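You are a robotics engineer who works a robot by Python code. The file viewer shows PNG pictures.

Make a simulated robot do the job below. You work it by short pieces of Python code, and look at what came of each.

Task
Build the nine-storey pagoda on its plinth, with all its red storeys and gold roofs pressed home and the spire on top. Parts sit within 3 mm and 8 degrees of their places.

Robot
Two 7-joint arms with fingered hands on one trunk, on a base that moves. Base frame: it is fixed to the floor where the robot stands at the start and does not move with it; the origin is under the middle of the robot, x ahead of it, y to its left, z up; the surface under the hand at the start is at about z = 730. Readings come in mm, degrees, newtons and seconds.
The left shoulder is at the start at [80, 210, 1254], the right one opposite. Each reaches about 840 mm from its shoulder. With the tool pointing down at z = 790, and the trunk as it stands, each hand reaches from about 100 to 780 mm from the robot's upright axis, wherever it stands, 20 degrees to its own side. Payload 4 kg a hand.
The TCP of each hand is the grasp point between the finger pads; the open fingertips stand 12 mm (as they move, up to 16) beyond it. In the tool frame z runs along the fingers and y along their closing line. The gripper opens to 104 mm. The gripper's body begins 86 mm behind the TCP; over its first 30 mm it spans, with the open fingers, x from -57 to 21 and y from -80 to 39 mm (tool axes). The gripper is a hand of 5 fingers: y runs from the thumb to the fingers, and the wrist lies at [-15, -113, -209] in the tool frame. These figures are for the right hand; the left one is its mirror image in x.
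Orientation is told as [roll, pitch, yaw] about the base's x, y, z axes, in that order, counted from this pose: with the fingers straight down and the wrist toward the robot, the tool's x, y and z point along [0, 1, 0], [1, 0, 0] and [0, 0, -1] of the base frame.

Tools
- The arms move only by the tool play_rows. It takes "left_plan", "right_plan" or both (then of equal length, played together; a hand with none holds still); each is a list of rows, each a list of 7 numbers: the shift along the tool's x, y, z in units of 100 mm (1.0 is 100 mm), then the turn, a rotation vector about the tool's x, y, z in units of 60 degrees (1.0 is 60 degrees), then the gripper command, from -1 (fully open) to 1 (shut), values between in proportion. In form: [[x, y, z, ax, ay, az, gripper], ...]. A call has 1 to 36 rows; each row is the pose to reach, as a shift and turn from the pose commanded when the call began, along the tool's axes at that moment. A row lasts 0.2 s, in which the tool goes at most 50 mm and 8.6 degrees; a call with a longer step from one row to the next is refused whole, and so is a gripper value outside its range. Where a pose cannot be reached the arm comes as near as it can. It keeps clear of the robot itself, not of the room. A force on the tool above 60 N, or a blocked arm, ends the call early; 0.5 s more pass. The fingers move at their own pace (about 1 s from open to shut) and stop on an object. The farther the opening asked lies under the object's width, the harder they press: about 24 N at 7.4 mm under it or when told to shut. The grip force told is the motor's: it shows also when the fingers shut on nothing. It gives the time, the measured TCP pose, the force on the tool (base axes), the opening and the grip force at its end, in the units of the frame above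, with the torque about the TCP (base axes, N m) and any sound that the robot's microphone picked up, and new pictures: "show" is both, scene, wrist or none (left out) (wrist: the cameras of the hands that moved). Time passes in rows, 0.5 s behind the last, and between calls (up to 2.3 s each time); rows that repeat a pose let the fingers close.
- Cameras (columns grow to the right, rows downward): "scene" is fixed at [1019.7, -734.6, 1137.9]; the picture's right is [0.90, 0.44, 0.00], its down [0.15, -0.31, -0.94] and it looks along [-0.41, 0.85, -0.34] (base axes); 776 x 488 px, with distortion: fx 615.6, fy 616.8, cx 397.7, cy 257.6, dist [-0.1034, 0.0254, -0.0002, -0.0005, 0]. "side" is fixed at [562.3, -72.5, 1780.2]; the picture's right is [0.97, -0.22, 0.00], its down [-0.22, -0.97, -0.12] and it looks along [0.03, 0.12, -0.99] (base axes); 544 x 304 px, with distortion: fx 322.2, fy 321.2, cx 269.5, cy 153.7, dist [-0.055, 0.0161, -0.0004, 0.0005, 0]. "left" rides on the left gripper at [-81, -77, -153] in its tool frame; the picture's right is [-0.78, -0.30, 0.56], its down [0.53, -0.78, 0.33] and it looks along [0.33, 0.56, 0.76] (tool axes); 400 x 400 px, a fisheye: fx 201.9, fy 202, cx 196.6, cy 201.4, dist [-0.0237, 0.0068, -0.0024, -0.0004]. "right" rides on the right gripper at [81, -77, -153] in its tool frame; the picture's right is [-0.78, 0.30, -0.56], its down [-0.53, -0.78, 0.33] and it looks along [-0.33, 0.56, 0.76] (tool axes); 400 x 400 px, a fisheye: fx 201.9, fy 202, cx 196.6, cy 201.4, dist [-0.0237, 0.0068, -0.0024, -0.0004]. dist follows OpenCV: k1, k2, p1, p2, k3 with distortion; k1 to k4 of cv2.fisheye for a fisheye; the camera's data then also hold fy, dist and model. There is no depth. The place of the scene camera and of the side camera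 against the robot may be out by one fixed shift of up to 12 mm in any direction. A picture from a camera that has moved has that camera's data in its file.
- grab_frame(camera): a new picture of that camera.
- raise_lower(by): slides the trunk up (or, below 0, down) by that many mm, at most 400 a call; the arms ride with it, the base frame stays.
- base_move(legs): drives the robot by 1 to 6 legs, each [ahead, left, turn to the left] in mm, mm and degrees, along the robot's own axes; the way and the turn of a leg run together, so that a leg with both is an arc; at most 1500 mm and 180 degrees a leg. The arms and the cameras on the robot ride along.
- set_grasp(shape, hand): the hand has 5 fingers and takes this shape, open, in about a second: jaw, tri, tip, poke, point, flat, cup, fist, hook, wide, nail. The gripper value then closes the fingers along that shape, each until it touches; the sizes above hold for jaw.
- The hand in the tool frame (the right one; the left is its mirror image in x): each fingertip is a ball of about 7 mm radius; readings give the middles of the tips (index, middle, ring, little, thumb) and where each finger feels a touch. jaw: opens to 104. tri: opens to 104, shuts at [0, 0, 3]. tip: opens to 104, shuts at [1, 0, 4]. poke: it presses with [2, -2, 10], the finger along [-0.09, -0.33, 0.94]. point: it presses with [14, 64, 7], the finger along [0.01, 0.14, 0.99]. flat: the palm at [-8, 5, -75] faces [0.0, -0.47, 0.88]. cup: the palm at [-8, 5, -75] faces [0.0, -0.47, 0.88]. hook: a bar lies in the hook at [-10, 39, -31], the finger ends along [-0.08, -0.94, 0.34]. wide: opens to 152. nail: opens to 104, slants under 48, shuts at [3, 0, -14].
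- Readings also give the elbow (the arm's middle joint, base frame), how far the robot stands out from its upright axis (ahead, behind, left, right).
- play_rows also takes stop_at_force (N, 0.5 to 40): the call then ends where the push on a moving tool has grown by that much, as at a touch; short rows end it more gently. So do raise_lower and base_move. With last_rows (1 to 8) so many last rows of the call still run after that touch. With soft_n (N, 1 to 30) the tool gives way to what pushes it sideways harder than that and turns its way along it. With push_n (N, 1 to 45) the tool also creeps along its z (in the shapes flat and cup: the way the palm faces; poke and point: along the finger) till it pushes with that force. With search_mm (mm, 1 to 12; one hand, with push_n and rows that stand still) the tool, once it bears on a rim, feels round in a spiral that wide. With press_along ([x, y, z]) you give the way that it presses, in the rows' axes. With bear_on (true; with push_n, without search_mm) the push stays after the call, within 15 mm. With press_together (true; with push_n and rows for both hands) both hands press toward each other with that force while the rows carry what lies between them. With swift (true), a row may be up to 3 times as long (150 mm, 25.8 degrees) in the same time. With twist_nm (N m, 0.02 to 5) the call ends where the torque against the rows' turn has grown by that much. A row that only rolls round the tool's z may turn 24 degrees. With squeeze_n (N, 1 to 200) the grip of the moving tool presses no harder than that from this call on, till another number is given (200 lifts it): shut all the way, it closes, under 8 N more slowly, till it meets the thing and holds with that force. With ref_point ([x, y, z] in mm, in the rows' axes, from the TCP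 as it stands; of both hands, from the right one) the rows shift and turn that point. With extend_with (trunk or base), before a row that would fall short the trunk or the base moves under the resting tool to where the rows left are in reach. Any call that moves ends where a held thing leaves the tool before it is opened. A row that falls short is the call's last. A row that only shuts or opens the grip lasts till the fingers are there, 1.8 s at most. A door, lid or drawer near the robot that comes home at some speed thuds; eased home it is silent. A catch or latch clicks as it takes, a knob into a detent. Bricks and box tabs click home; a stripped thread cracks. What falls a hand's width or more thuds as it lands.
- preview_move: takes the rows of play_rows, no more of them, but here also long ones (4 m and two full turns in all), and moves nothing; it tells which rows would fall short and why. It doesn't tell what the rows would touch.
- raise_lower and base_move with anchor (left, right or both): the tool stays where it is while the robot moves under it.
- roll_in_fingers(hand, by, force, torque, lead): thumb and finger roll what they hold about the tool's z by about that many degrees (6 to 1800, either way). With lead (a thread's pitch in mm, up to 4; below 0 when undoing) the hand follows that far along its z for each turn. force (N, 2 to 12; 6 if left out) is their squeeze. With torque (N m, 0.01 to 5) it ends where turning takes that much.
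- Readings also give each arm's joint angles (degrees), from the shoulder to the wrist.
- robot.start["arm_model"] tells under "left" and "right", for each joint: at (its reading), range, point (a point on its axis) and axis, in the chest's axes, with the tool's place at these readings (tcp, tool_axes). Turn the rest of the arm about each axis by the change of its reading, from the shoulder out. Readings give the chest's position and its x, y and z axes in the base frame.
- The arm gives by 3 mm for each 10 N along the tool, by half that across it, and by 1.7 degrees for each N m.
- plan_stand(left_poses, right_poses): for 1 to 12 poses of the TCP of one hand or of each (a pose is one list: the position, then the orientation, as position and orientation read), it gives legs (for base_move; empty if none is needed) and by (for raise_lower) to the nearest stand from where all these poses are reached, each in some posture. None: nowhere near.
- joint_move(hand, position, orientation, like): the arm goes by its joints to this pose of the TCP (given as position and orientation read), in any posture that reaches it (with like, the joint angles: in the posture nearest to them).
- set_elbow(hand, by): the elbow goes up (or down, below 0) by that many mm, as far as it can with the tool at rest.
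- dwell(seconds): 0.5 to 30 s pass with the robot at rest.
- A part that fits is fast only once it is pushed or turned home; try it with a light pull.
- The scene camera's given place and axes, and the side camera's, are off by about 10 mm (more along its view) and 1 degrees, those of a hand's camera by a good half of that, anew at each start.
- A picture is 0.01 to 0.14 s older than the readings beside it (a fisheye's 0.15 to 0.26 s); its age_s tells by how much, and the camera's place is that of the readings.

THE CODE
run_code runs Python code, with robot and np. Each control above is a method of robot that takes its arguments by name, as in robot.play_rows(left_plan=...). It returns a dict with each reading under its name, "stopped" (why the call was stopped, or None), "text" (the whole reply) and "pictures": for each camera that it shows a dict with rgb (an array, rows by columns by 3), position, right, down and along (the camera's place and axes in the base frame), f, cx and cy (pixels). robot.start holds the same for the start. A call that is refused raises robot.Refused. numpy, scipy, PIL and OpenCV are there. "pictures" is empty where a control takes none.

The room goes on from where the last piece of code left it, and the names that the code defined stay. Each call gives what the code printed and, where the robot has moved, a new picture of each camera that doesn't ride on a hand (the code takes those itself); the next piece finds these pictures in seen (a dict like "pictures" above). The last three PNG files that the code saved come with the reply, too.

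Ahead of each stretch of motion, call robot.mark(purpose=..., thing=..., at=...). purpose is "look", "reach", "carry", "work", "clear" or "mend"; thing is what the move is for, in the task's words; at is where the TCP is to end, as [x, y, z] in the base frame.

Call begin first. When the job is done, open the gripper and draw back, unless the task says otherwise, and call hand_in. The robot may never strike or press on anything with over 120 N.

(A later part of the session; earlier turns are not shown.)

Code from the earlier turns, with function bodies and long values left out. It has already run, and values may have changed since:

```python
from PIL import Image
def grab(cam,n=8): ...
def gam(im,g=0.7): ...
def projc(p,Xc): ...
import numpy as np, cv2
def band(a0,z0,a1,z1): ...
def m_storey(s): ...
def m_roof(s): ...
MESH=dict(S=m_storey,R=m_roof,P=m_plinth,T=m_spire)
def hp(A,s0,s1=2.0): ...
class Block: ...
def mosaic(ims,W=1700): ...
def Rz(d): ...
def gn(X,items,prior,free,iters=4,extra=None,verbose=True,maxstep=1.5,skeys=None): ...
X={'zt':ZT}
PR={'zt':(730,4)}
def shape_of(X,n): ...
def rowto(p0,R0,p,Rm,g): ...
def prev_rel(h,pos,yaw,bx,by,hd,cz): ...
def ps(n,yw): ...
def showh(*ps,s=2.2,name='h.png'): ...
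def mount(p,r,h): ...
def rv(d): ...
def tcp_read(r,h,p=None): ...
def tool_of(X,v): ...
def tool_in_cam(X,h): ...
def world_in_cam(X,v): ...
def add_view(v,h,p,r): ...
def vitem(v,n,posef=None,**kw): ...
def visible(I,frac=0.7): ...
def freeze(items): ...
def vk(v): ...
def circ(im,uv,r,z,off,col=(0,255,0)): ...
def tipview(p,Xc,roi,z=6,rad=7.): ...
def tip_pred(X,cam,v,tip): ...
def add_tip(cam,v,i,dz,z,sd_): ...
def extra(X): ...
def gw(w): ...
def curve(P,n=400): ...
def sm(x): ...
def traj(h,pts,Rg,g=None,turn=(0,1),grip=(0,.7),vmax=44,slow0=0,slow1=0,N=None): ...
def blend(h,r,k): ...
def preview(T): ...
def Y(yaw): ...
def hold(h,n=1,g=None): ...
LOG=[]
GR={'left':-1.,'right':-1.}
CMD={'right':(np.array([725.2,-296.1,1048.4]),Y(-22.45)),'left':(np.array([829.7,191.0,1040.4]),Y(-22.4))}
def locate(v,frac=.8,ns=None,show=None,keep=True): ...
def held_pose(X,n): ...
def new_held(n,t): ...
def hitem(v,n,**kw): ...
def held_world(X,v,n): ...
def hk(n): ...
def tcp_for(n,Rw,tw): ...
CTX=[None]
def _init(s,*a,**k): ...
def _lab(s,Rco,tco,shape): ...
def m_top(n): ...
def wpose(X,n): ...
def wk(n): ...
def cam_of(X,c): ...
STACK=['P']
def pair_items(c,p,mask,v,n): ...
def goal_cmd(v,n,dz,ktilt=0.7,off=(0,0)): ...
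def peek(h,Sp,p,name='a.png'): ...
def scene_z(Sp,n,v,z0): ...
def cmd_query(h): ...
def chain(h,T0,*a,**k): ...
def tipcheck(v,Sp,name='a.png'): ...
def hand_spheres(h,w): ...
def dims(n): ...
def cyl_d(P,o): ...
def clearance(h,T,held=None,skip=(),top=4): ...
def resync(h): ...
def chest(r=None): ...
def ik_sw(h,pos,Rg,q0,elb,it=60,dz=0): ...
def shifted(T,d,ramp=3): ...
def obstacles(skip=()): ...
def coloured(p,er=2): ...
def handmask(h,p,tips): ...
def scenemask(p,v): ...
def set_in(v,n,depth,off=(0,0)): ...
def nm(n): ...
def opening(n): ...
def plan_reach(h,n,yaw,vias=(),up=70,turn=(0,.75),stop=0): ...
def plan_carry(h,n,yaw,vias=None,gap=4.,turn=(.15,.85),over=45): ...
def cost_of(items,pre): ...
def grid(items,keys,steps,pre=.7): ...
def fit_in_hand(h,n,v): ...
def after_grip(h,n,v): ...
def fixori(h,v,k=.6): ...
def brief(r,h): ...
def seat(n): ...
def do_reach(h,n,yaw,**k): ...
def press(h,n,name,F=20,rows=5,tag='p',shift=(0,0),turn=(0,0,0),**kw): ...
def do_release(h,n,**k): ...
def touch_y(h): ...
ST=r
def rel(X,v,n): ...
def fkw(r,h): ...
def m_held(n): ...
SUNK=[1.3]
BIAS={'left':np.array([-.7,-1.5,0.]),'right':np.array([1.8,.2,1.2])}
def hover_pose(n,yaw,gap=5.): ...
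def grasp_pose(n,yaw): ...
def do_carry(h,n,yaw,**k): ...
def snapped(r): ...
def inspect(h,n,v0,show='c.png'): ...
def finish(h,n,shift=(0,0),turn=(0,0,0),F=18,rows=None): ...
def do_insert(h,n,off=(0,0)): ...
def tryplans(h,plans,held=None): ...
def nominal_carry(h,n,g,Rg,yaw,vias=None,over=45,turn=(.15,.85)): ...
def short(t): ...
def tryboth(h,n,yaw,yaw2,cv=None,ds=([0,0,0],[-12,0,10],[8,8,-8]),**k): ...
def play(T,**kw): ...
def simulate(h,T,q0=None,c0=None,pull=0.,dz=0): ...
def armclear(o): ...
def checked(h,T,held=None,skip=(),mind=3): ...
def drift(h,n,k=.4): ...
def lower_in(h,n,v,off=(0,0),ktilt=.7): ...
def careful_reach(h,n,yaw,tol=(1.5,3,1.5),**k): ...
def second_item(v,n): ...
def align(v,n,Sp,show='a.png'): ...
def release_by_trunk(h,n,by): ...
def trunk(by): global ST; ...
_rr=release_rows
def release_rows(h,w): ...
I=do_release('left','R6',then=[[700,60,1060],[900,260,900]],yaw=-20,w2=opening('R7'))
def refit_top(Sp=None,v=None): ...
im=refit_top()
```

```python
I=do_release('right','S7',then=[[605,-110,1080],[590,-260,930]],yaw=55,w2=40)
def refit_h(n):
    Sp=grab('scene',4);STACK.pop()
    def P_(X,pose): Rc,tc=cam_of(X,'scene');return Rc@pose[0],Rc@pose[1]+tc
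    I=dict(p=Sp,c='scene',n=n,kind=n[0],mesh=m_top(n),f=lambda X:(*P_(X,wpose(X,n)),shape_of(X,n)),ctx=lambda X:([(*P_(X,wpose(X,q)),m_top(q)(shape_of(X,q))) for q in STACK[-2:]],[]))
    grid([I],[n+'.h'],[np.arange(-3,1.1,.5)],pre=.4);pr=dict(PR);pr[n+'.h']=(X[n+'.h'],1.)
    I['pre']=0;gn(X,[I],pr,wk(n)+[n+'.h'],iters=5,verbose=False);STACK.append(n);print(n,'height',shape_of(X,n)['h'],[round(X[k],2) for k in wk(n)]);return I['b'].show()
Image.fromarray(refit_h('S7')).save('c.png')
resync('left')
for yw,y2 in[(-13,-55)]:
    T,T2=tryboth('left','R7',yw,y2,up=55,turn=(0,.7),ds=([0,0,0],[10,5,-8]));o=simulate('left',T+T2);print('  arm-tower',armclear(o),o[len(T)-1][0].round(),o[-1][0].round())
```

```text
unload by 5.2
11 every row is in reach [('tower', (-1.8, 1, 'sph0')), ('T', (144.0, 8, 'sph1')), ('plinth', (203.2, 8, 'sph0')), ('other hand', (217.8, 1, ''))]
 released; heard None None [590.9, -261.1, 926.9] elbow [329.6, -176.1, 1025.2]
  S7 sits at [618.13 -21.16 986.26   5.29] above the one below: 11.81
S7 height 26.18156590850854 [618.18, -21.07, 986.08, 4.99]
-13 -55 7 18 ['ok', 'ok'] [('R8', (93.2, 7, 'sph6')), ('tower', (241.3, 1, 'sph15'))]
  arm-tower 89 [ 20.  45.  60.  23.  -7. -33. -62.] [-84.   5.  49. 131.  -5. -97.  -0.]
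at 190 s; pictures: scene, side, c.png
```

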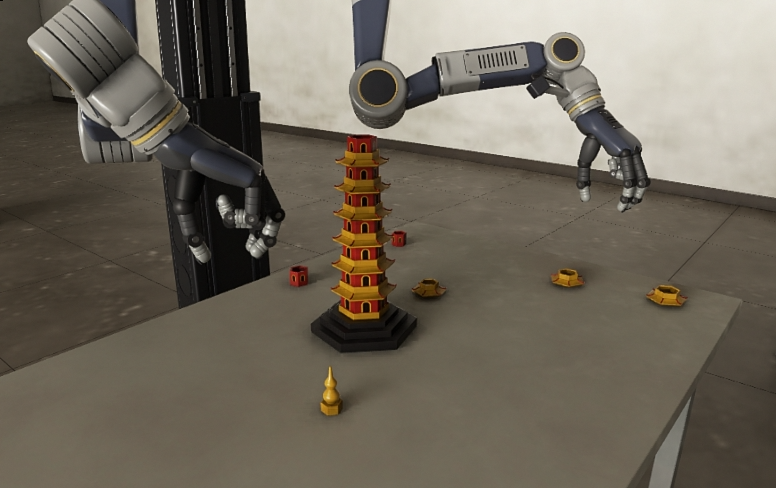

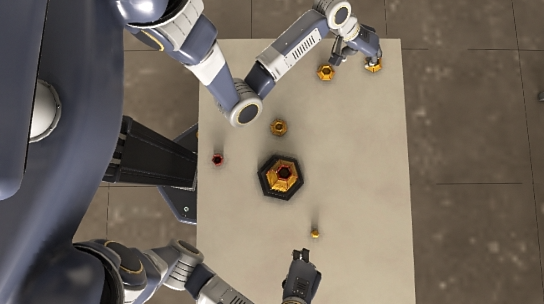

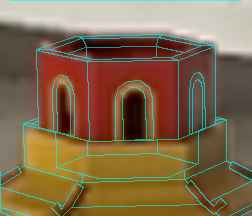

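```python
PLUG=3.5;X['S7.h']=26.5-X['S:h'];X['S8.h']=25.9-X['S:h'];X['S9.h']=25.2-X['S:h']
def grasp_pose(n,yaw):
    k=round((yaw-X[n+'.yaw'])/60);Rg=Y(X[n+'.yaw']+60*k)
    z={'S':shape_of(X,n).get('h',0)-2.,'R':22.6}[n[0]]
    return np.array([X[n+'.x'],X[n+'.y'],X['zt']+z])-Rg@[0,-1.,0],Rg
def release_rows(h,w):
    try: y=abs(touch_y(h))
    except Exception: y=0
    return _rr(h,w+4+2*max(0,y-2))
careful_reach('left','R7',-13,tol=(1.6,3.5,1.3),up=55,turn=(0,.7))
```

```text
7 rows: every row is in reach [('R7', (4.2, 7, 'sph0')), ('R8', (93.0, 7, 'sph6')), ('tower', (241.4, 1, 'sph15')), ('R9', (269.1, 1, 'sph2'))]
  arm to tower 103 end joints [ 20.  45.  60.  24.  -7. -33. -62.]
left t 191.7 pos [1018.0, 293.8, 753.4] ori [-0.1, 0.0, -13.2] F [-0.7, 0.1, 0.2] w 53.5 gf 0.1   
   elbow [ 666.  223. 1103.] q [ 19.  44.  60.  26.  -6. -35. -62.] chest 1323.6
aR7 ['R8', 'R7'] delta [-1.11  1.2  -0.66  0.01  0.02  0.06] tcp [1019.    292.22  753.95] [ -0.03   0.04 -13.25]
 part in the open hand [ 1.53 -2.29 24.15 -0.08  0.02 -0.19] error [ 1.53 -1.09  1.05]
left t 194.0 pos [1017.8, 293.7, 753.2] ori [-0.1, 0.0, -13.2] F [-0.8, -0.4, -0.3] w 27.6 gf 24.0   
   elbow [ 666.  223. 1103.] q [ 19.  44.  60.  26.  -6. -35. -62.] chest 1323.6 left_touch: [[-8.8, 16.1, 3.9], [9.3, 17.1, 3.3], -, -, [0.0, -18.6, 1.7]]
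gR7 [] delta [0. 0. 0. 0. 0. 0.] tcp [1017.88  293.47  753.08] [ -0.06   0.04 -13.2 ]
 expected [ 0.48 -1.2  22.87] in hand [ 1.21 -1.22 23.49 -0.56  0.43 -2.3 ]
at 194 s; pictures: scene, side, b.png
```

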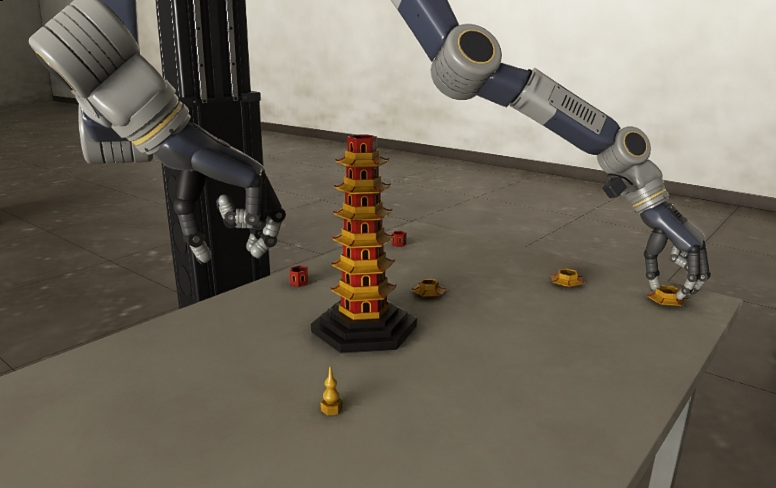

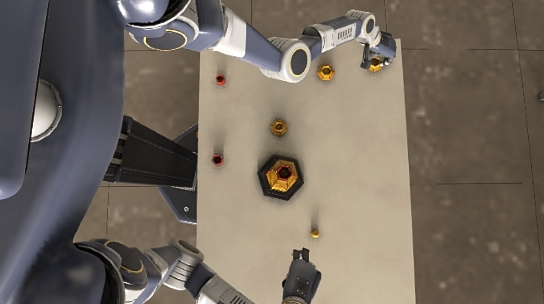

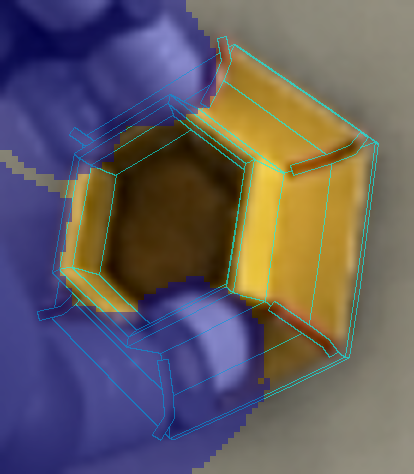

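```python
BIAS['left']=np.array([.8,-.8,.2])
_=do_carry('left','R7',-55,gap=4.5)
```

```text
18 rows: every row is in reach [('tower', (4.3, 18, 'part')), ('R8', (98.5, 1, 'part')), ('other hand', (149.0, 18, '')), ('plinth', (254.7, 18, 'part'))]
  arm to tower 90 end joints [-83.   5.  45. 131.  -8. -98.   3.]
  on the way [('tower', (30.2, 16, 'part')), ('R8', (98.5, 1, 'part'))]
left t 198.6 pos [616.5, -20.6, 1040.1] ori [0.3, -0.1, -52.9] F [-0.3, -0.4, -0.3] w 27.5 gf 24.1   
   elbow [ 450.  241. 1025.] q [-84.   5.  46. 132.  -8. -98.   3.] chest 1323.2 left_touch: [[-9.5, 16.5, 4.0], [7.7, 16.5, 3.2], -, -, [-0.8, -19.3, 2.5]]
hR7 ['R8', 'R9', 'S8'] delta [ 0.26  0.23 -0.21 -0.08  0.01  0.01] tcp [ 617.    -21.18 1039.95] [  0.31  -0.2  -52.89]
  pre 1.2 [-1.23  1.11 30.85] [0.77 0.5  1.89]
  pre 0.6 [-1.52  1.28 31.81] [ 1.81 -0.32  2.17]
  pre 0 [-1.67  1.33 32.23] [ 2.16 -0.63  2.02]
 held [ 1.59 -1.58 22.92  1.38  1.55 -0.03] sd [0.18 0.25 0.35 0.27 0.39 0.31] 
 tcp [ 616.09  -22.07 1041.  ] [  0.4   -0.17 -52.96] cmd [ 615.64  -20.93 1039.81] [  0.35  -0.19 -52.93] top [618.24 -21.14 985.86   5.  ] rim,home [26.5 23. ]
at 199 s; pictures: scene, side, a.png
```

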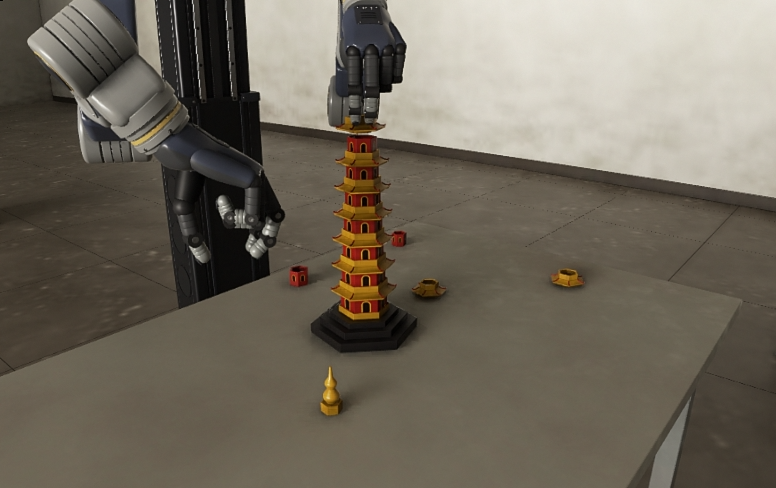

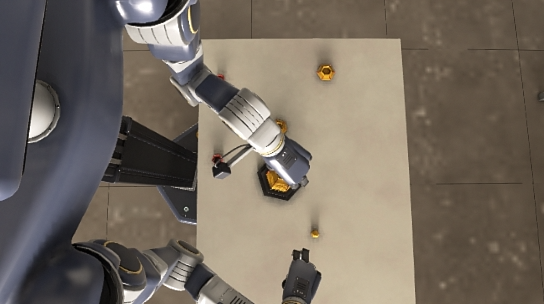

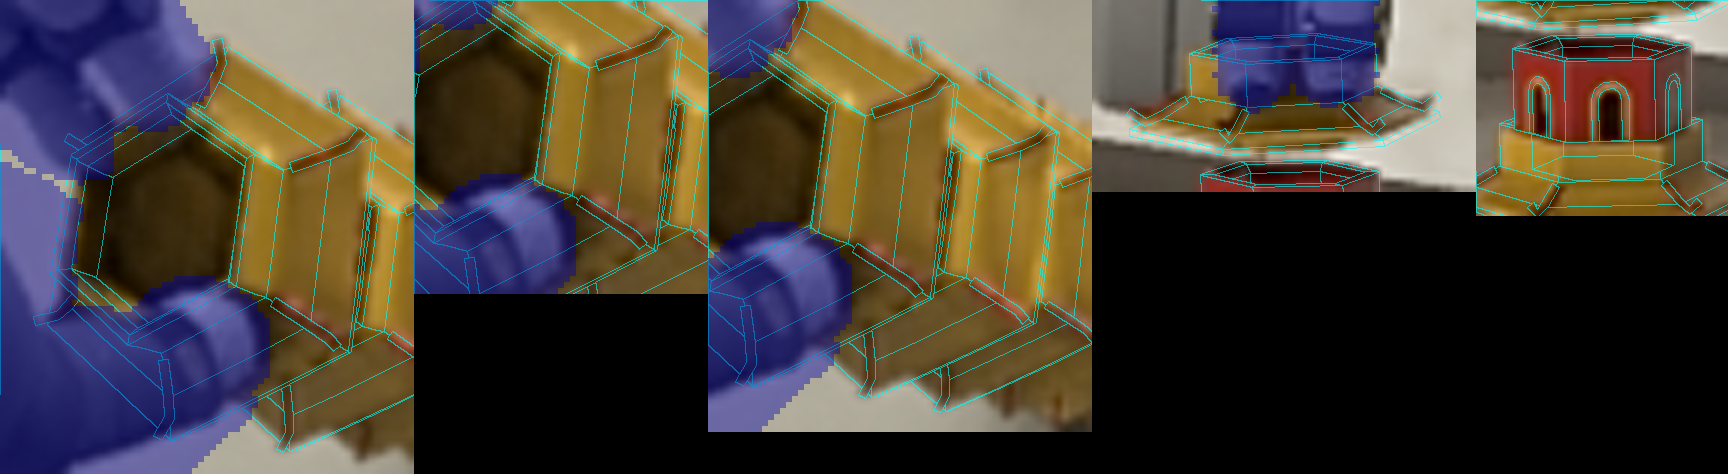

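```python
_mh=m_held
def m_held(n):
    if n[0]=='R': return lambda s:[(50+(i%3),q) for i,q in enumerate(band(s['a']-4.1,0,s['a']-4.1,s['ze']))]+m_roof(s)
    return _mh(n)
Sp=grab('scene',6)
for j,v_ in enumerate([1.4,-1.5,23,0,0.3,-1.]): X[f'HR7.{j}']=v_;PR[f'HR7.{j}']=(v_,[1.2,1.2,1.,.4,.4,1.5][j])
lm,A,B=align('hR7','R7',Sp)
raw=cv2.resize(gam(np.clip(B[0]['b'].I,0,255)),None,fx=6,fy=6,interpolation=cv2.INTER_CUBIC)
Image.fromarray(cv2.resize(mosaic([B[0]['b'].show(),raw]),None,fx=2,fy=2)).save('b.png')
```

```text
hR7 ['R8', 'R9', 'S8'] delta [-0.36  0.54 -1.17 -0.04  0.06  0.04] tcp [ 616.7   -21.81 1040.91] [  0.36  -0.16 -52.92]
  pre 1.2 [-2.03  0.87 32.39] [ 0.53 -0.24  2.11]
  pre 0.6 [-2.39  0.94 32.46] [ 0.83 -0.17  2.29]
  pre 0 [-2.27  0.88 32.54] [0.63 0.01 2.29]
 held [ 1.21 -1.69 23.27 -0.05  0.68  0.24] sd [0.18 0.22 0.35 0.23 0.28 0.29] 
 tcp [ 615.8   -22.28 1041.65] [  0.41  -0.17 -52.96] cmd [ 615.64  -20.93 1039.81] [  0.39  -0.18 -52.95] top [618.19 -21.04 985.84   4.99] rim,home [26.5 23. ]
at 199 s; pictures: a.png, b.png
```

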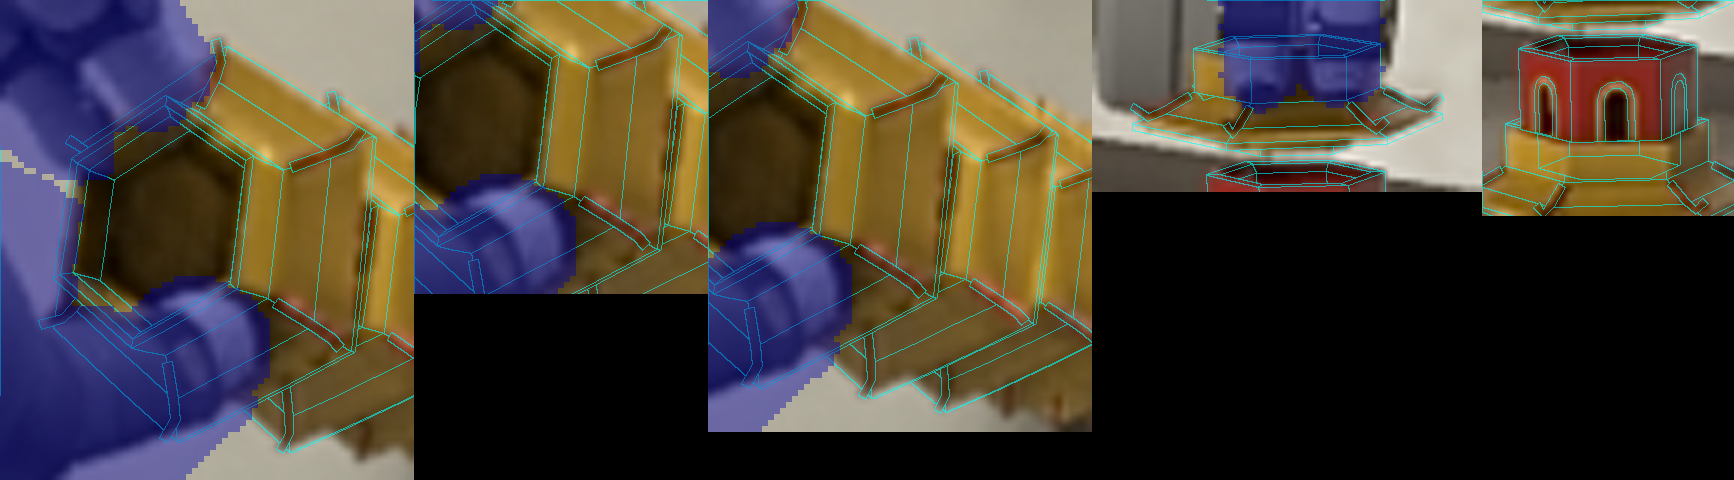

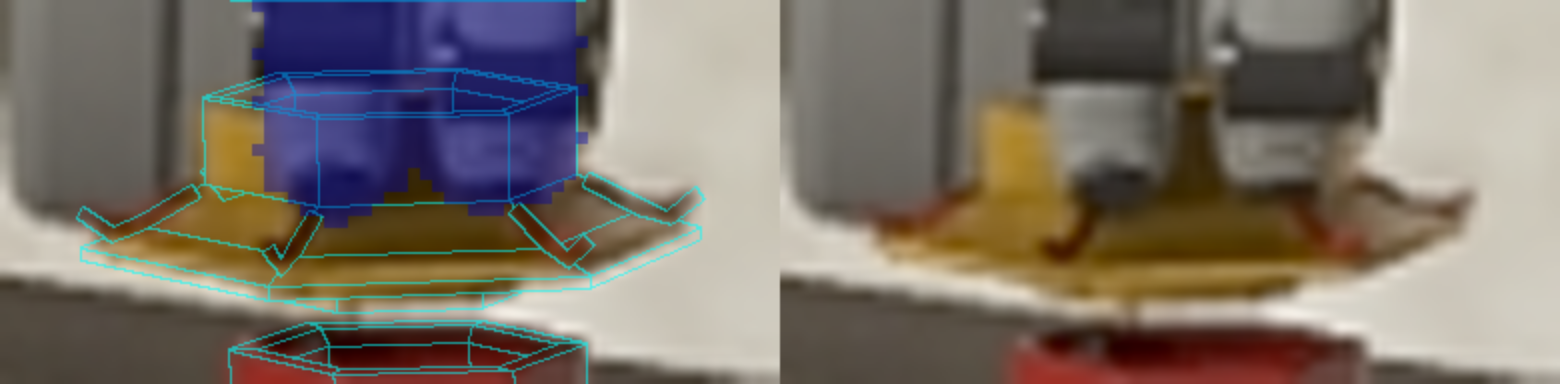

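```python
def inspect(h,n,v0,show='c.png'):
    v='s'+n+str(len(LOG));p=grab(h,3);add_view(v,h,p,ST);Sp=grab('scene',3);rim,home=seat(n)
    for j,k in enumerate(hk(n)): PR[k]=(X[k],[1.,1.,1.,1.2,.7,1.5][j])
    SUNK[0]=max(0,rim-rel(X,v,n)[0][2]) if n[0]=='S' else 0
    align(v,n,Sp,show=show);SUNK[0]=0;d,e=rel(X,v,n);print('  depth %.1f'%(rim-d[2]),'off',d[:2],'turn',e)
    return v,d,e,rim-d[2]
do_insert('left','R7',off=drift('left','R7',.3)+[-.1,.1])
```

```text
left t 199.8 pos [618.6, -21.8, 1030.7] ori [0.3, -0.8, -55.2] F [-0.2, 0.8, 1.6] w 27.8 gf 23.8 | HEARD snap 
   elbow [ 451.  263. 1024.] q [-84.   2.  46. 131.  -4. -94.   3.] chest 1323.2 left_touch: [[-8.9, 17.3, 4.2], [7.7, 17.1, 2.7], -, -, [-0.9, -19.2, 2.5]]
left t 200.8 pos [617.6, -23.8, 1028.9] ori [0.2, -1.3, -55.2] F [-0.2, 0.7, 17.6] w 28.2 gf 24.3   
   elbow [ 456.  267. 1021.] q [-84.   0.  46. 131.  -4. -93.   4.] chest 1323.9 left_touch: [[-8.3, 17.3, 4.3], [9.2, 16.9, 2.8], -, -, [0.0, -18.9, 2.3]]
  R7 sits at [ 618.16  -20.91 1008.73    4.68] above the one below: 22.89
  home would be 23.00
  snap True height over home -0.11
at 201 s; pictures: scene, side, a.png, b.png
```

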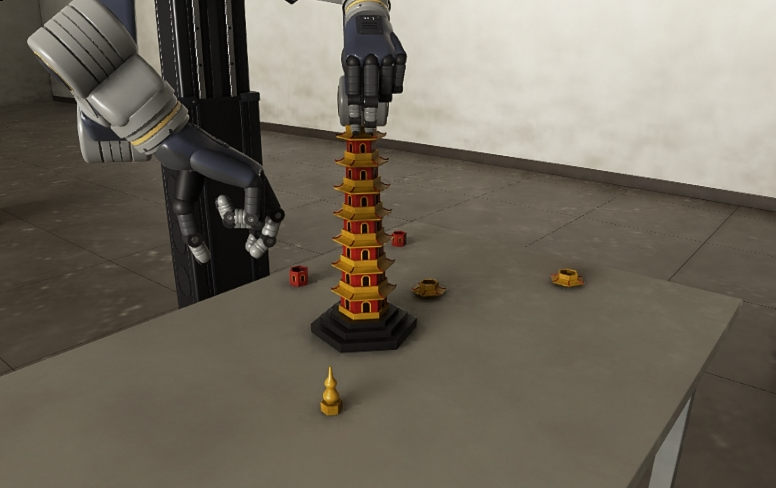

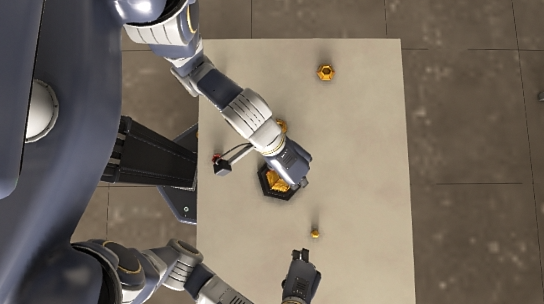

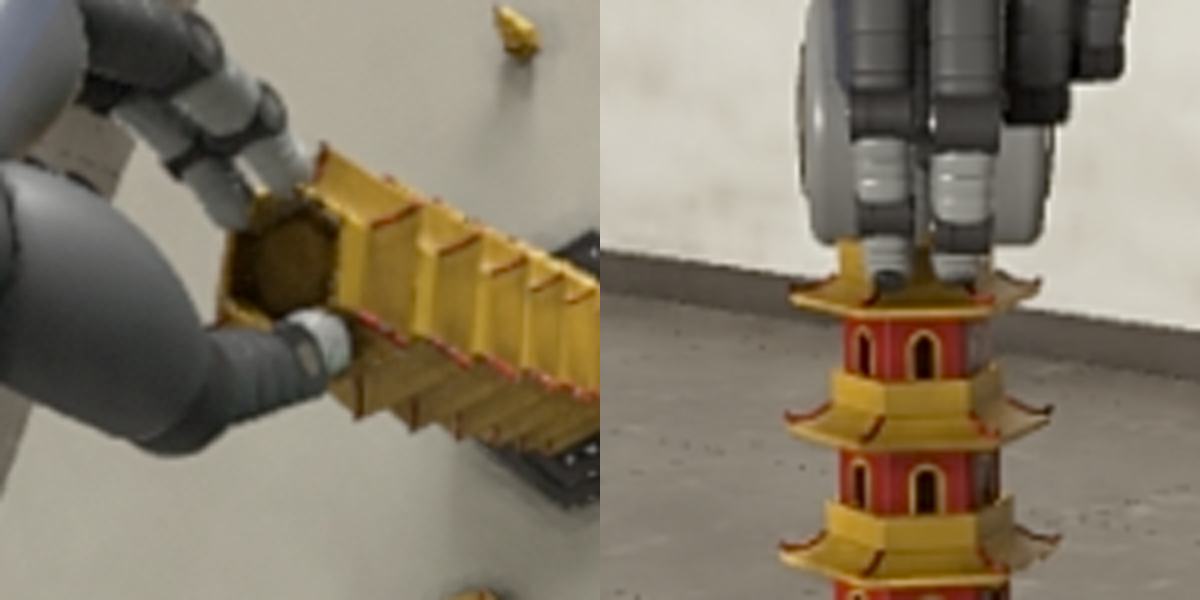

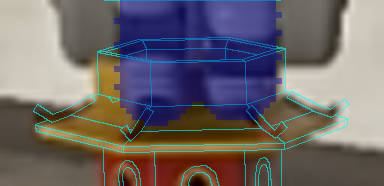

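```python
I=release_by_trunk('left','R7',80);Image.fromarray(refit_top()).save('b.png')
for yw,y2 in[(-90,-55),(-90,-115),(-30,-55)]:
  for vs,cv in[([[560,90,1100],[470,130,950]],[[432,80,850],[500,130,920],[590,90,1110]])]:
    T,T2=tryboth('left','S8',yw,y2,cv,vias=vs,up=60,turn=(0.1,.7));o=simulate('left',T+T2);print('  arm-tower',armclear(o),o[len(T)-1][0].round(),o[-1][0].round())
```

```text
unload by 6.1
left t 202.7 pos [619.0, -22.8, 1027.9] ori [0.1, -0.5, -55.2] F [0.6, 0.7, 0.3] w 54.6 gf 0.0   
   elbow [ 453.  265. 1022.] q [-84.   1.  46. 131.  -4. -94.   3.] chest 1324.9
trunk None [314.6, 86.9, 1403.1] [619.5, -23.3, 1105.8] [591.4, -261.9, 1005.3] [ 618.61  -22.53 1107.64] [ 590.49 -261.22 1007.16] None
  R7 sits at [ 618.27  -21.09 1007.49    4.88] above the one below: 21.65
[(0.595, [618.18, -20.99, 1007.13, 4.84]), (0.606, [618.18, -20.99, 1007.46, 4.93]), (0.619, [618.13, -20.89, 1009.26, 4.82])]
-90 -55 13 14 ['ok', "( 3: the arm would meet the robot's body; short by 19.0", 'ok'] [('tower', (54.2, 3, 'sph1')), ('plinth', (84.3, 13, 'sph10'))]
  arm-tower 169 [-69. -31.  -4.  77. -24. -10.  26.] [-101.  -15.   56.  125.    2.  -81.   17.]
-90 -115 13 14 ['ok', "( 3: the arm would meet the robot's body; short by 19.0", 'ok'] [('tower', (54.2, 3, 'sph1')), ('plinth', (84.3, 13, 'sph10'))]
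  arm-tower 169 [-69. -31.  -4.  77. -24. -10.  26.] [-107.  -33.   89.  113.   60.  -81.  -41.]
-30 -55 13 14 ['ok', "( 3: the arm would meet the robot's body; short by 19.0", 'ok'] [('tower', (53.7, 3, 'sph0')), ('plinth', (72.2, 13, 'sph5'))]
  arm-tower 188 [-64. -19. -29.  70. -55. -62. 115.] [-106.  -17.   60.  125.    3.  -81.   20.]
at 204 s; pictures: scene, side, b.png
```

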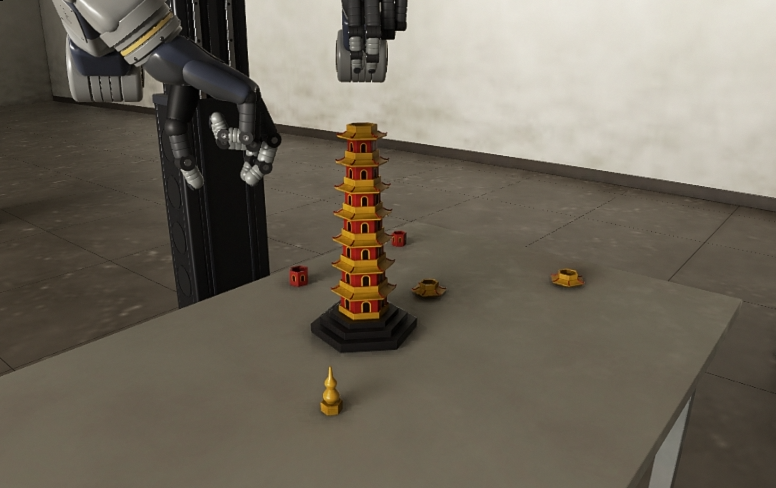

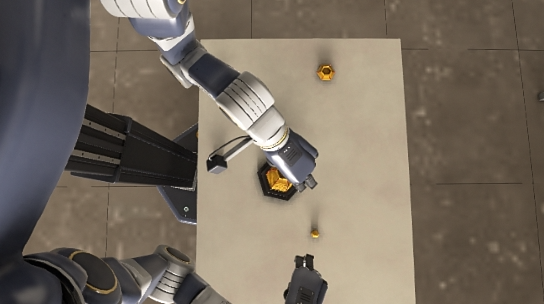

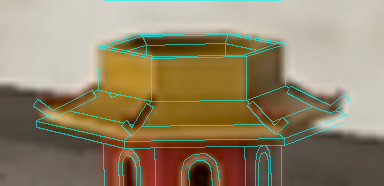

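```python
Sp=grab('scene',10);ST7=Sp
def tower_items(Sp,ns):
    def P_(X,pose): Rc,tc=cam_of(X,'scene');return Rc@pose[0],Rc@pose[1]+tc
    part=lambda X,k:(*P_(X,wpose(X,k)),m_top(k)(shape_of(X,k)));out=[]
    for n in ns:
        i=STACK.index(n)
        out.append(dict(p=Sp,c='scene',n=n,kind=n[0],mesh=m_top(n),f=lambda X,n=n:(*P_(X,wpose(X,n)),shape_of(X,n)),
          ctx=lambda X,i=i:([part(X,k) for k in STACK[max(0,i-1):i]],[part(X,k) for k in STACK[i+1:i+3]]),pre=0))
    return out
TI=tower_items(Sp,['R4','R5','R6','R7'])
for I in TI:
    R0,t0,s0=I['f'](X);CTX[0]=I['ctx'](X);I['b']=Block(Sp,projc,I['mesh'],R0,t0,s0);CTX[0]=None;I['b'].solve(R0,t0,s0)
ims=[]
for I in TI: ims+= [I['b'].show(),cv2.resize(gam(np.clip(I['b'].I,0,255)),None,fx=6,fy=6,interpolation=cv2.INTER_LANCZOS4)]
Image.fromarray(cv2.resize(mosaic(ims,900),None,fx=1.8,fy=1.8)).save('a.png')
```

```text
at 204 s; pictures: a.png
```

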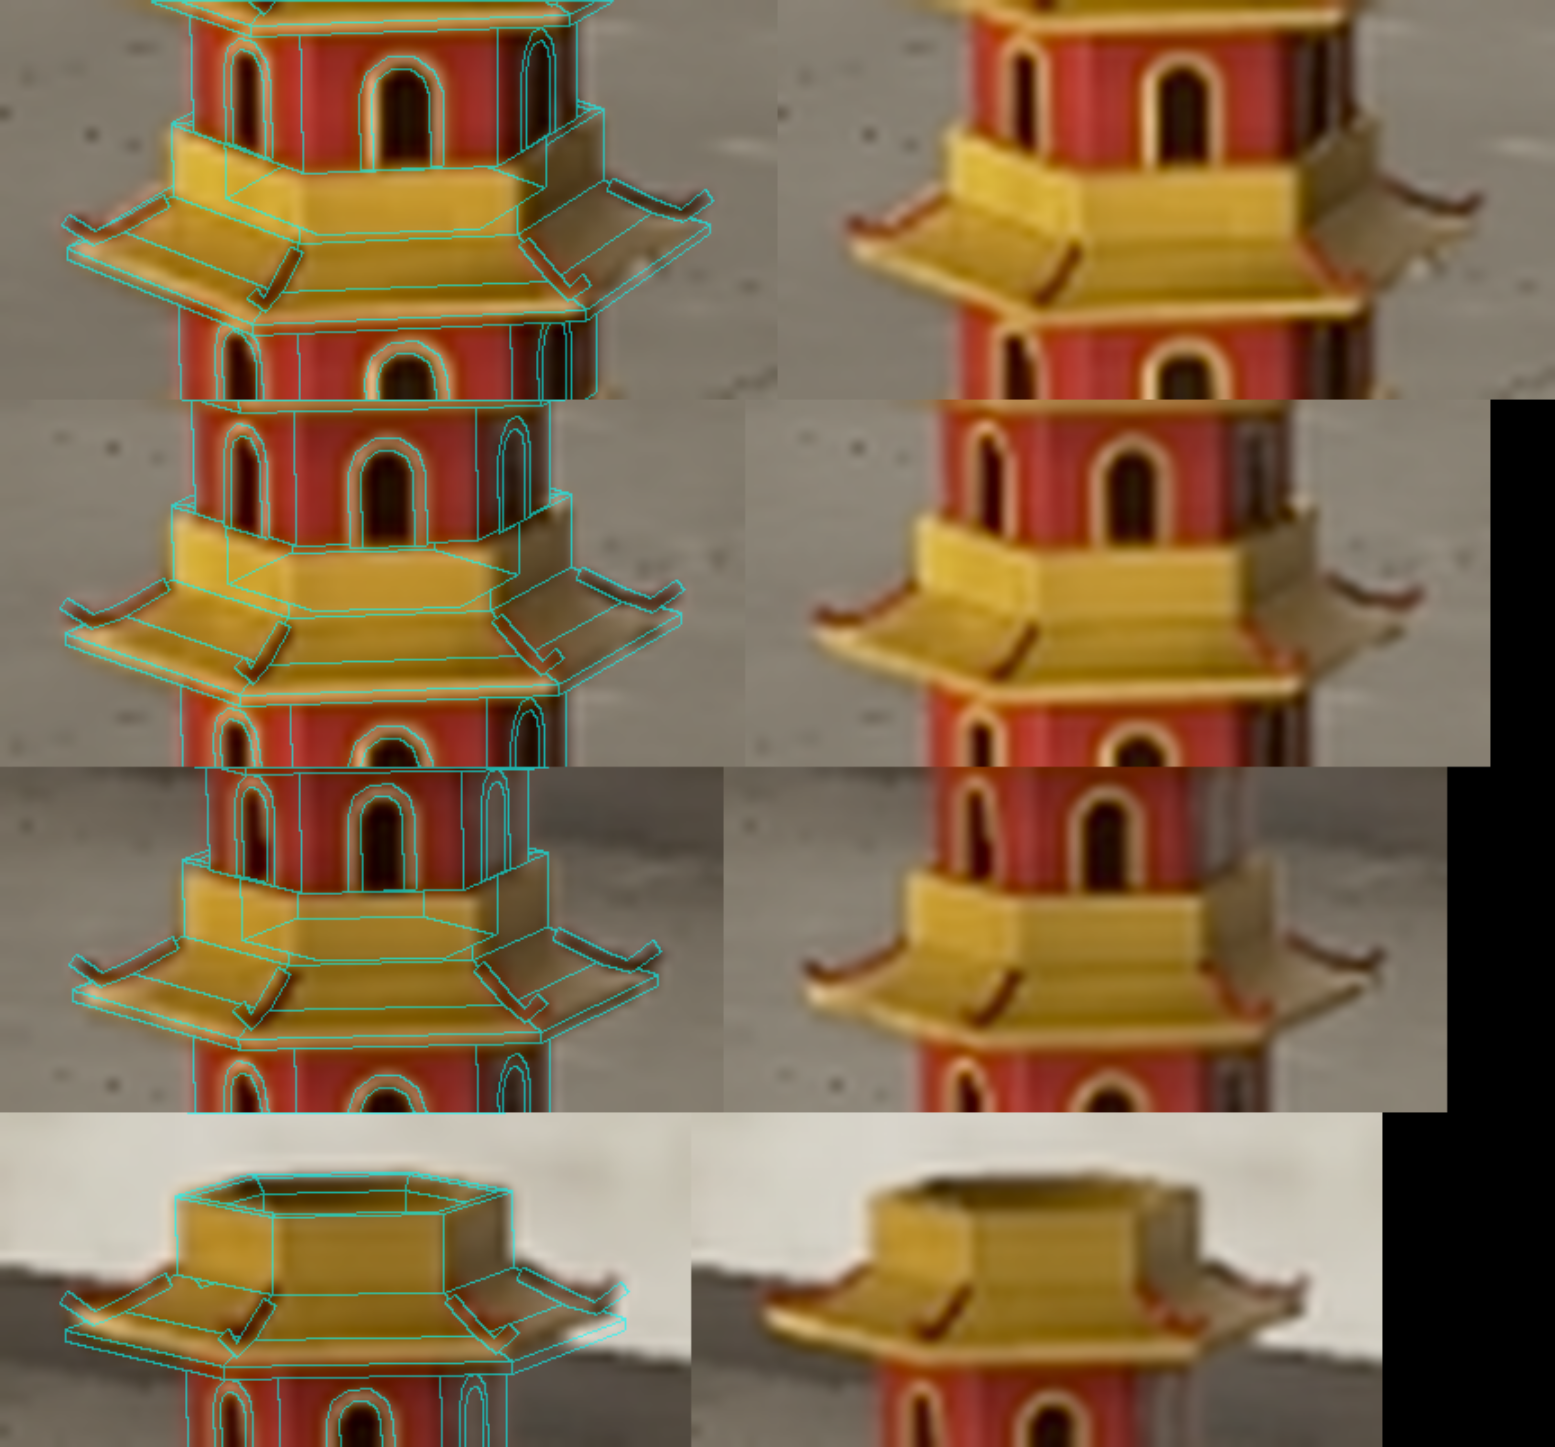

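```python
def m_top(n):
    if n[0]=='S':
        def f(s):
            F=m_storey(s)[1:]
            for i,(l,q) in enumerate(F):
                if l<8 or 14<=l<20: q=q.copy();q[:,2]=np.maximum(q[:,2],9.6);F[i]=(l,q)
            return F
        return f
    return MESH[n[0]]
_init0=_init
def _init(s,*a,**k):
    _init0(s,*a,**k)
    if s.ok and s.p['model']=='radial' and CHROMA[0]:
        I=s.I;Z=np.dstack([I[...,0]-I[...,2]-.1*I[...,1],1.2*(I[...,0]-I[...,1]),.3*I.mean(2)]).astype(np.float32)
        s.raw=I;s.I=Z;s.y=hp(Z,s.pre,s.s1).reshape(-1,3);s.sig=float(np.hypot(.8,s.pre))
_show0=globals().get('_show0') or Block.show
def _show(s,z=6):
    I=s.I
    if hasattr(s,'raw'): s.I=s.raw
    try: return _show0(s)
    finally: s.I=I
Block.__init__=_init;Block.show=_show;CHROMA=[True]
X['R:up']=2.6
for st_ in(-1,0,1):
    X['WR7.z']=1008.5+st_;TI=tower_items(Sp,['R7']);pr=dict(PR);pr['WR7.z']=(1008.5,3)
    gn(X,TI,pr,wk('R7'),iters=6,verbose=False);print(np.array([X[k] for k in wk('R7')]),TI[0]['b'].cost)
ns=STACK[1:];TI=tower_items(Sp,ns);pr=dict(PR)
for n_ in ns: pr[f'W{n_}.z']=(X[f'W{n_}.z'],1.5)
gn(X,TI,pr,[k for n_ in ns for k in wk(n_)],iters=4,verbose=False)
for n_ in ns: print(n_,np.array([X[k] for k in wk(n_)]))
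print(np.diff([X[f'WS{i}.z'] for i in range(1,8)]),np.diff([X[f'WR{i}.z'] for i in range(1,8)]))
for k in wk('R7'): PR[k]=(X[k],.3)
for k in wk('S7'): PR[k]=(X[k],.3)
Image.fromarray(mosaic([I['b'].show() for I in TI[-6:]],1500)).save('a.png')
```

```text
[ 618.27  -20.93 1008.52    4.86] 258.66890700733313
[ 618.3   -20.96 1008.6     4.86] 264.5623289792257
[ 618.29  -20.96 1008.59    4.86] 262.09286922747276
S1 [618.25 -20.89 762.46   4.87]
R1 [618.12 -21.06 790.6    5.42]
S2 [618.23 -21.14 801.57   5.31]
R2 [618.46 -21.2  828.85   5.02]
S3 [618.45 -21.32 839.84   5.12]
R3 [618.58 -21.38 866.75   4.9 ]
S4 [618.36 -21.03 877.17   4.96]
R4 [618.32 -20.99 903.15   5.09]
S5 [618.51 -21.21 914.16   4.96]
R5 [618.29 -21.15 939.32   4.97]
S6 [618.37 -20.92 950.54   4.83]
R6 [618.28 -20.77 974.38   4.83]
S7 [618.28 -21.   985.18   4.99]
R7 [ 618.27  -20.94 1008.59    4.86]
[39.1  38.28 37.33 36.99 36.38 34.64] [38.25 37.9  36.4  36.17 35.06 34.22]
at 204 s; pictures: a.png
```

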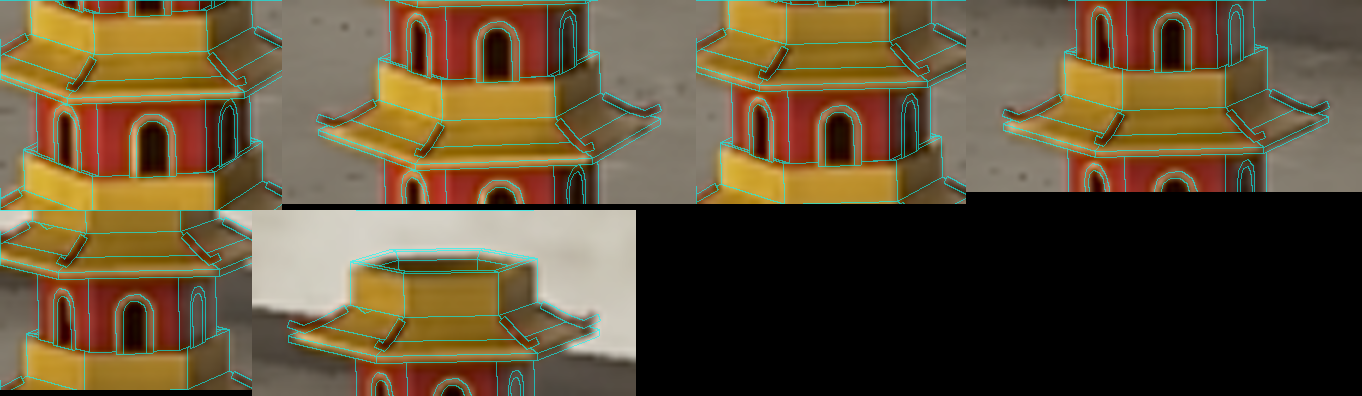

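```python
import inspect as _insp_mod
import types
names=[k for k,v in globals().items() if isinstance(v,types.FunctionType)]
import linecache, dis
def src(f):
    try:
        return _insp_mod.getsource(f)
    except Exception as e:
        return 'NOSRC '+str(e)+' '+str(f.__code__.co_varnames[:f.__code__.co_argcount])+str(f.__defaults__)
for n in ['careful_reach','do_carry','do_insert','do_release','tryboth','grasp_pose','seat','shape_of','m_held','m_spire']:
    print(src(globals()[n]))
```

```text
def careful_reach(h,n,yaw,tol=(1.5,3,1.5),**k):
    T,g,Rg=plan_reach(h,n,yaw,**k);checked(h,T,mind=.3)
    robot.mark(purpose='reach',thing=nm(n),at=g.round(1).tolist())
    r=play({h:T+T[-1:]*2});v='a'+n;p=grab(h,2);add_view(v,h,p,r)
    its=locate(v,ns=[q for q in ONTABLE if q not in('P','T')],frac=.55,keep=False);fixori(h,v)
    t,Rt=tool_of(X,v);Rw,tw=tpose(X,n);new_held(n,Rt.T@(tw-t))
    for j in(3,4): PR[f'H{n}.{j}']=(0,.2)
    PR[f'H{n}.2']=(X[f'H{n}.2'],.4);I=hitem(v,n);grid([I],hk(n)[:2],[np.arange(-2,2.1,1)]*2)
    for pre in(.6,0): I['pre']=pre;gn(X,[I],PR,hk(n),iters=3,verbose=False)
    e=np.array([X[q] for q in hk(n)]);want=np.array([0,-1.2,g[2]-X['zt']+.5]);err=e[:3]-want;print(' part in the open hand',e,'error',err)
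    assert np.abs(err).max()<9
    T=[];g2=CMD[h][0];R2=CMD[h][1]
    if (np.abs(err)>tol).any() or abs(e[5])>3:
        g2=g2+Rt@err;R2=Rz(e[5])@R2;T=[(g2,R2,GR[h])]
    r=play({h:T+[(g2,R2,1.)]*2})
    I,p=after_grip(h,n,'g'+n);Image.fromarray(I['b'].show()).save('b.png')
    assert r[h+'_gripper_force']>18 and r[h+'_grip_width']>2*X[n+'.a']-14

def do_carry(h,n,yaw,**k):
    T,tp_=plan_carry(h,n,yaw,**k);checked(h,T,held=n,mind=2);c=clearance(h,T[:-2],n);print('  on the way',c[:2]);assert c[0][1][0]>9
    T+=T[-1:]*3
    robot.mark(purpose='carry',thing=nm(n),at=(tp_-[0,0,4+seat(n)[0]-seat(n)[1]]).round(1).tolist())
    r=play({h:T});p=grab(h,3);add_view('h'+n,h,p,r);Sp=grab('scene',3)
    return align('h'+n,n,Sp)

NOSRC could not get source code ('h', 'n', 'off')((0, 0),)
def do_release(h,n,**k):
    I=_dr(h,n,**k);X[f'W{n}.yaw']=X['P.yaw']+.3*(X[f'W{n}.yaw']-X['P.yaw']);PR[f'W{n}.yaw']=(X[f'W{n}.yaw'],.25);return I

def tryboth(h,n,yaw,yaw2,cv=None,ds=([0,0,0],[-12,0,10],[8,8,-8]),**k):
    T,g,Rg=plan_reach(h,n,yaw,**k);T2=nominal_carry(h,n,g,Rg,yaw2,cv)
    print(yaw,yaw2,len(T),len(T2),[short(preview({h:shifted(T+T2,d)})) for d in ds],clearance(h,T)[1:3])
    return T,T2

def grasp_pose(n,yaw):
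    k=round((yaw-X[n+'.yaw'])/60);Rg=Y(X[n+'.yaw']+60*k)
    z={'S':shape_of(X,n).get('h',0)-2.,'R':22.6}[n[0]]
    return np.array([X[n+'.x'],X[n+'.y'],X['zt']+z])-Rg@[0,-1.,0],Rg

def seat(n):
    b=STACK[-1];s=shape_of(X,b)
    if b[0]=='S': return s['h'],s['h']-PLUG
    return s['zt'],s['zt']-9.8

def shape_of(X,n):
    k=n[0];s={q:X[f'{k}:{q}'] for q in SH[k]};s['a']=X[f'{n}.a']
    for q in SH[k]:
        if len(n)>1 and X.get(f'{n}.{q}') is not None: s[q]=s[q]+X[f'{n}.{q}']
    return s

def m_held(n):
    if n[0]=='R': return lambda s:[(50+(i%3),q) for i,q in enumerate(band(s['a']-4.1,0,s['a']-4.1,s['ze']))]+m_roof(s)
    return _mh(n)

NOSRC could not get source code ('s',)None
at 204 s; pictures: none, as the robot has not moved
```

```python
Sp=grab('scene',3);Sd=grab('side',3)
Image.fromarray(Sp['rgb'].astype(np.uint8)).resize((1164,732),Image.LANCZOS).save('a.png')
Image.fromarray(Sd['rgb'].astype(np.uint8)).resize((1088,608),Image.LANCZOS).save('b.png')
print(ST['text'][:2500])
print(CMD, GR)
```

```text
time: 204.2
left_position: [619.5, -23.3, 1105.8]
left_orientation: [0.1, -0.5, -55.2]
left_wrist_force: [0.1, 0.5, 0.1]
left_torque: [0.05, -0.02, 0.02]
left_grip_width: 54.6
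left_gripper_force: 0.1
left_shape: tri
left_fingertips: [[-8.7, 33.5, 5.0], [9.2, 34.0, 2.6], [25.4, -6.5, -54.9], [35.7, -8.7, -62.0], [0.0, -36.3, 2.8]]
left_joint angles: [-83.4, 1.3, 45.9, 130.5, -3.8, -93.9, 2.8]
left_elbow: [451.9, 264.2, 1102.1]
right_position: [591.4, -261.9, 1005.3]
right_orientation: [0.3, -0.3, 55.1]
right_wrist_force: [-0.8, 0.2, -0.6]
right_torque: [0.03, 0.03, 0.0]
right_grip_width: 39.2
right_gripper_force: 0.1
right_shape: tri
right_fingertips: [[8.5, 27.1, 3.9], [-9.4, 27.2, 3.5], [-24.9, -5.9, -55.4], [-36.0, -8.1, -61.8], [-0.2, -28.5, 3.6]]
right_joint angles: [33.2, 12.5, -13.1, 95.3, 42.2, -108.2, -84.5]
right_elbow: [325.9, -175.3, 1104.4]
trunk travel left (down, up): [-778.0, 62.0]
robot x, y, heading: [312.1, 89.4, -22.5]
stands out: [458.0, 270.0, 288.0, 385.0]
chest position: [314.6, 86.9, 1403.1]
chest axes: [[0.9242, -0.3819, -0.0015], [0.3819, 0.9242, 0.0003], [0.0013, -0.0008, 1.0]]
{'right': (array([ 590.49, -261.22, 1007.16]), array([[-0.82,  0.57,  0.  ],
       [ 0.57,  0.82, -0.  ],
       [ 0.  , -0.  , -1.  ]])), 'left': (array([ 618.61,  -22.53, 1107.64]), array([[ 0.82,  0.57,  0.01],
       [ 0.57, -0.82, -0.01],
       [ 0.  ,  0.01, -1.  ]]))} {'left': -0.06568206967237966, 'right': np.float64(0.23076923076923073)}
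at 204 s; pictures: a.png, b.png
```

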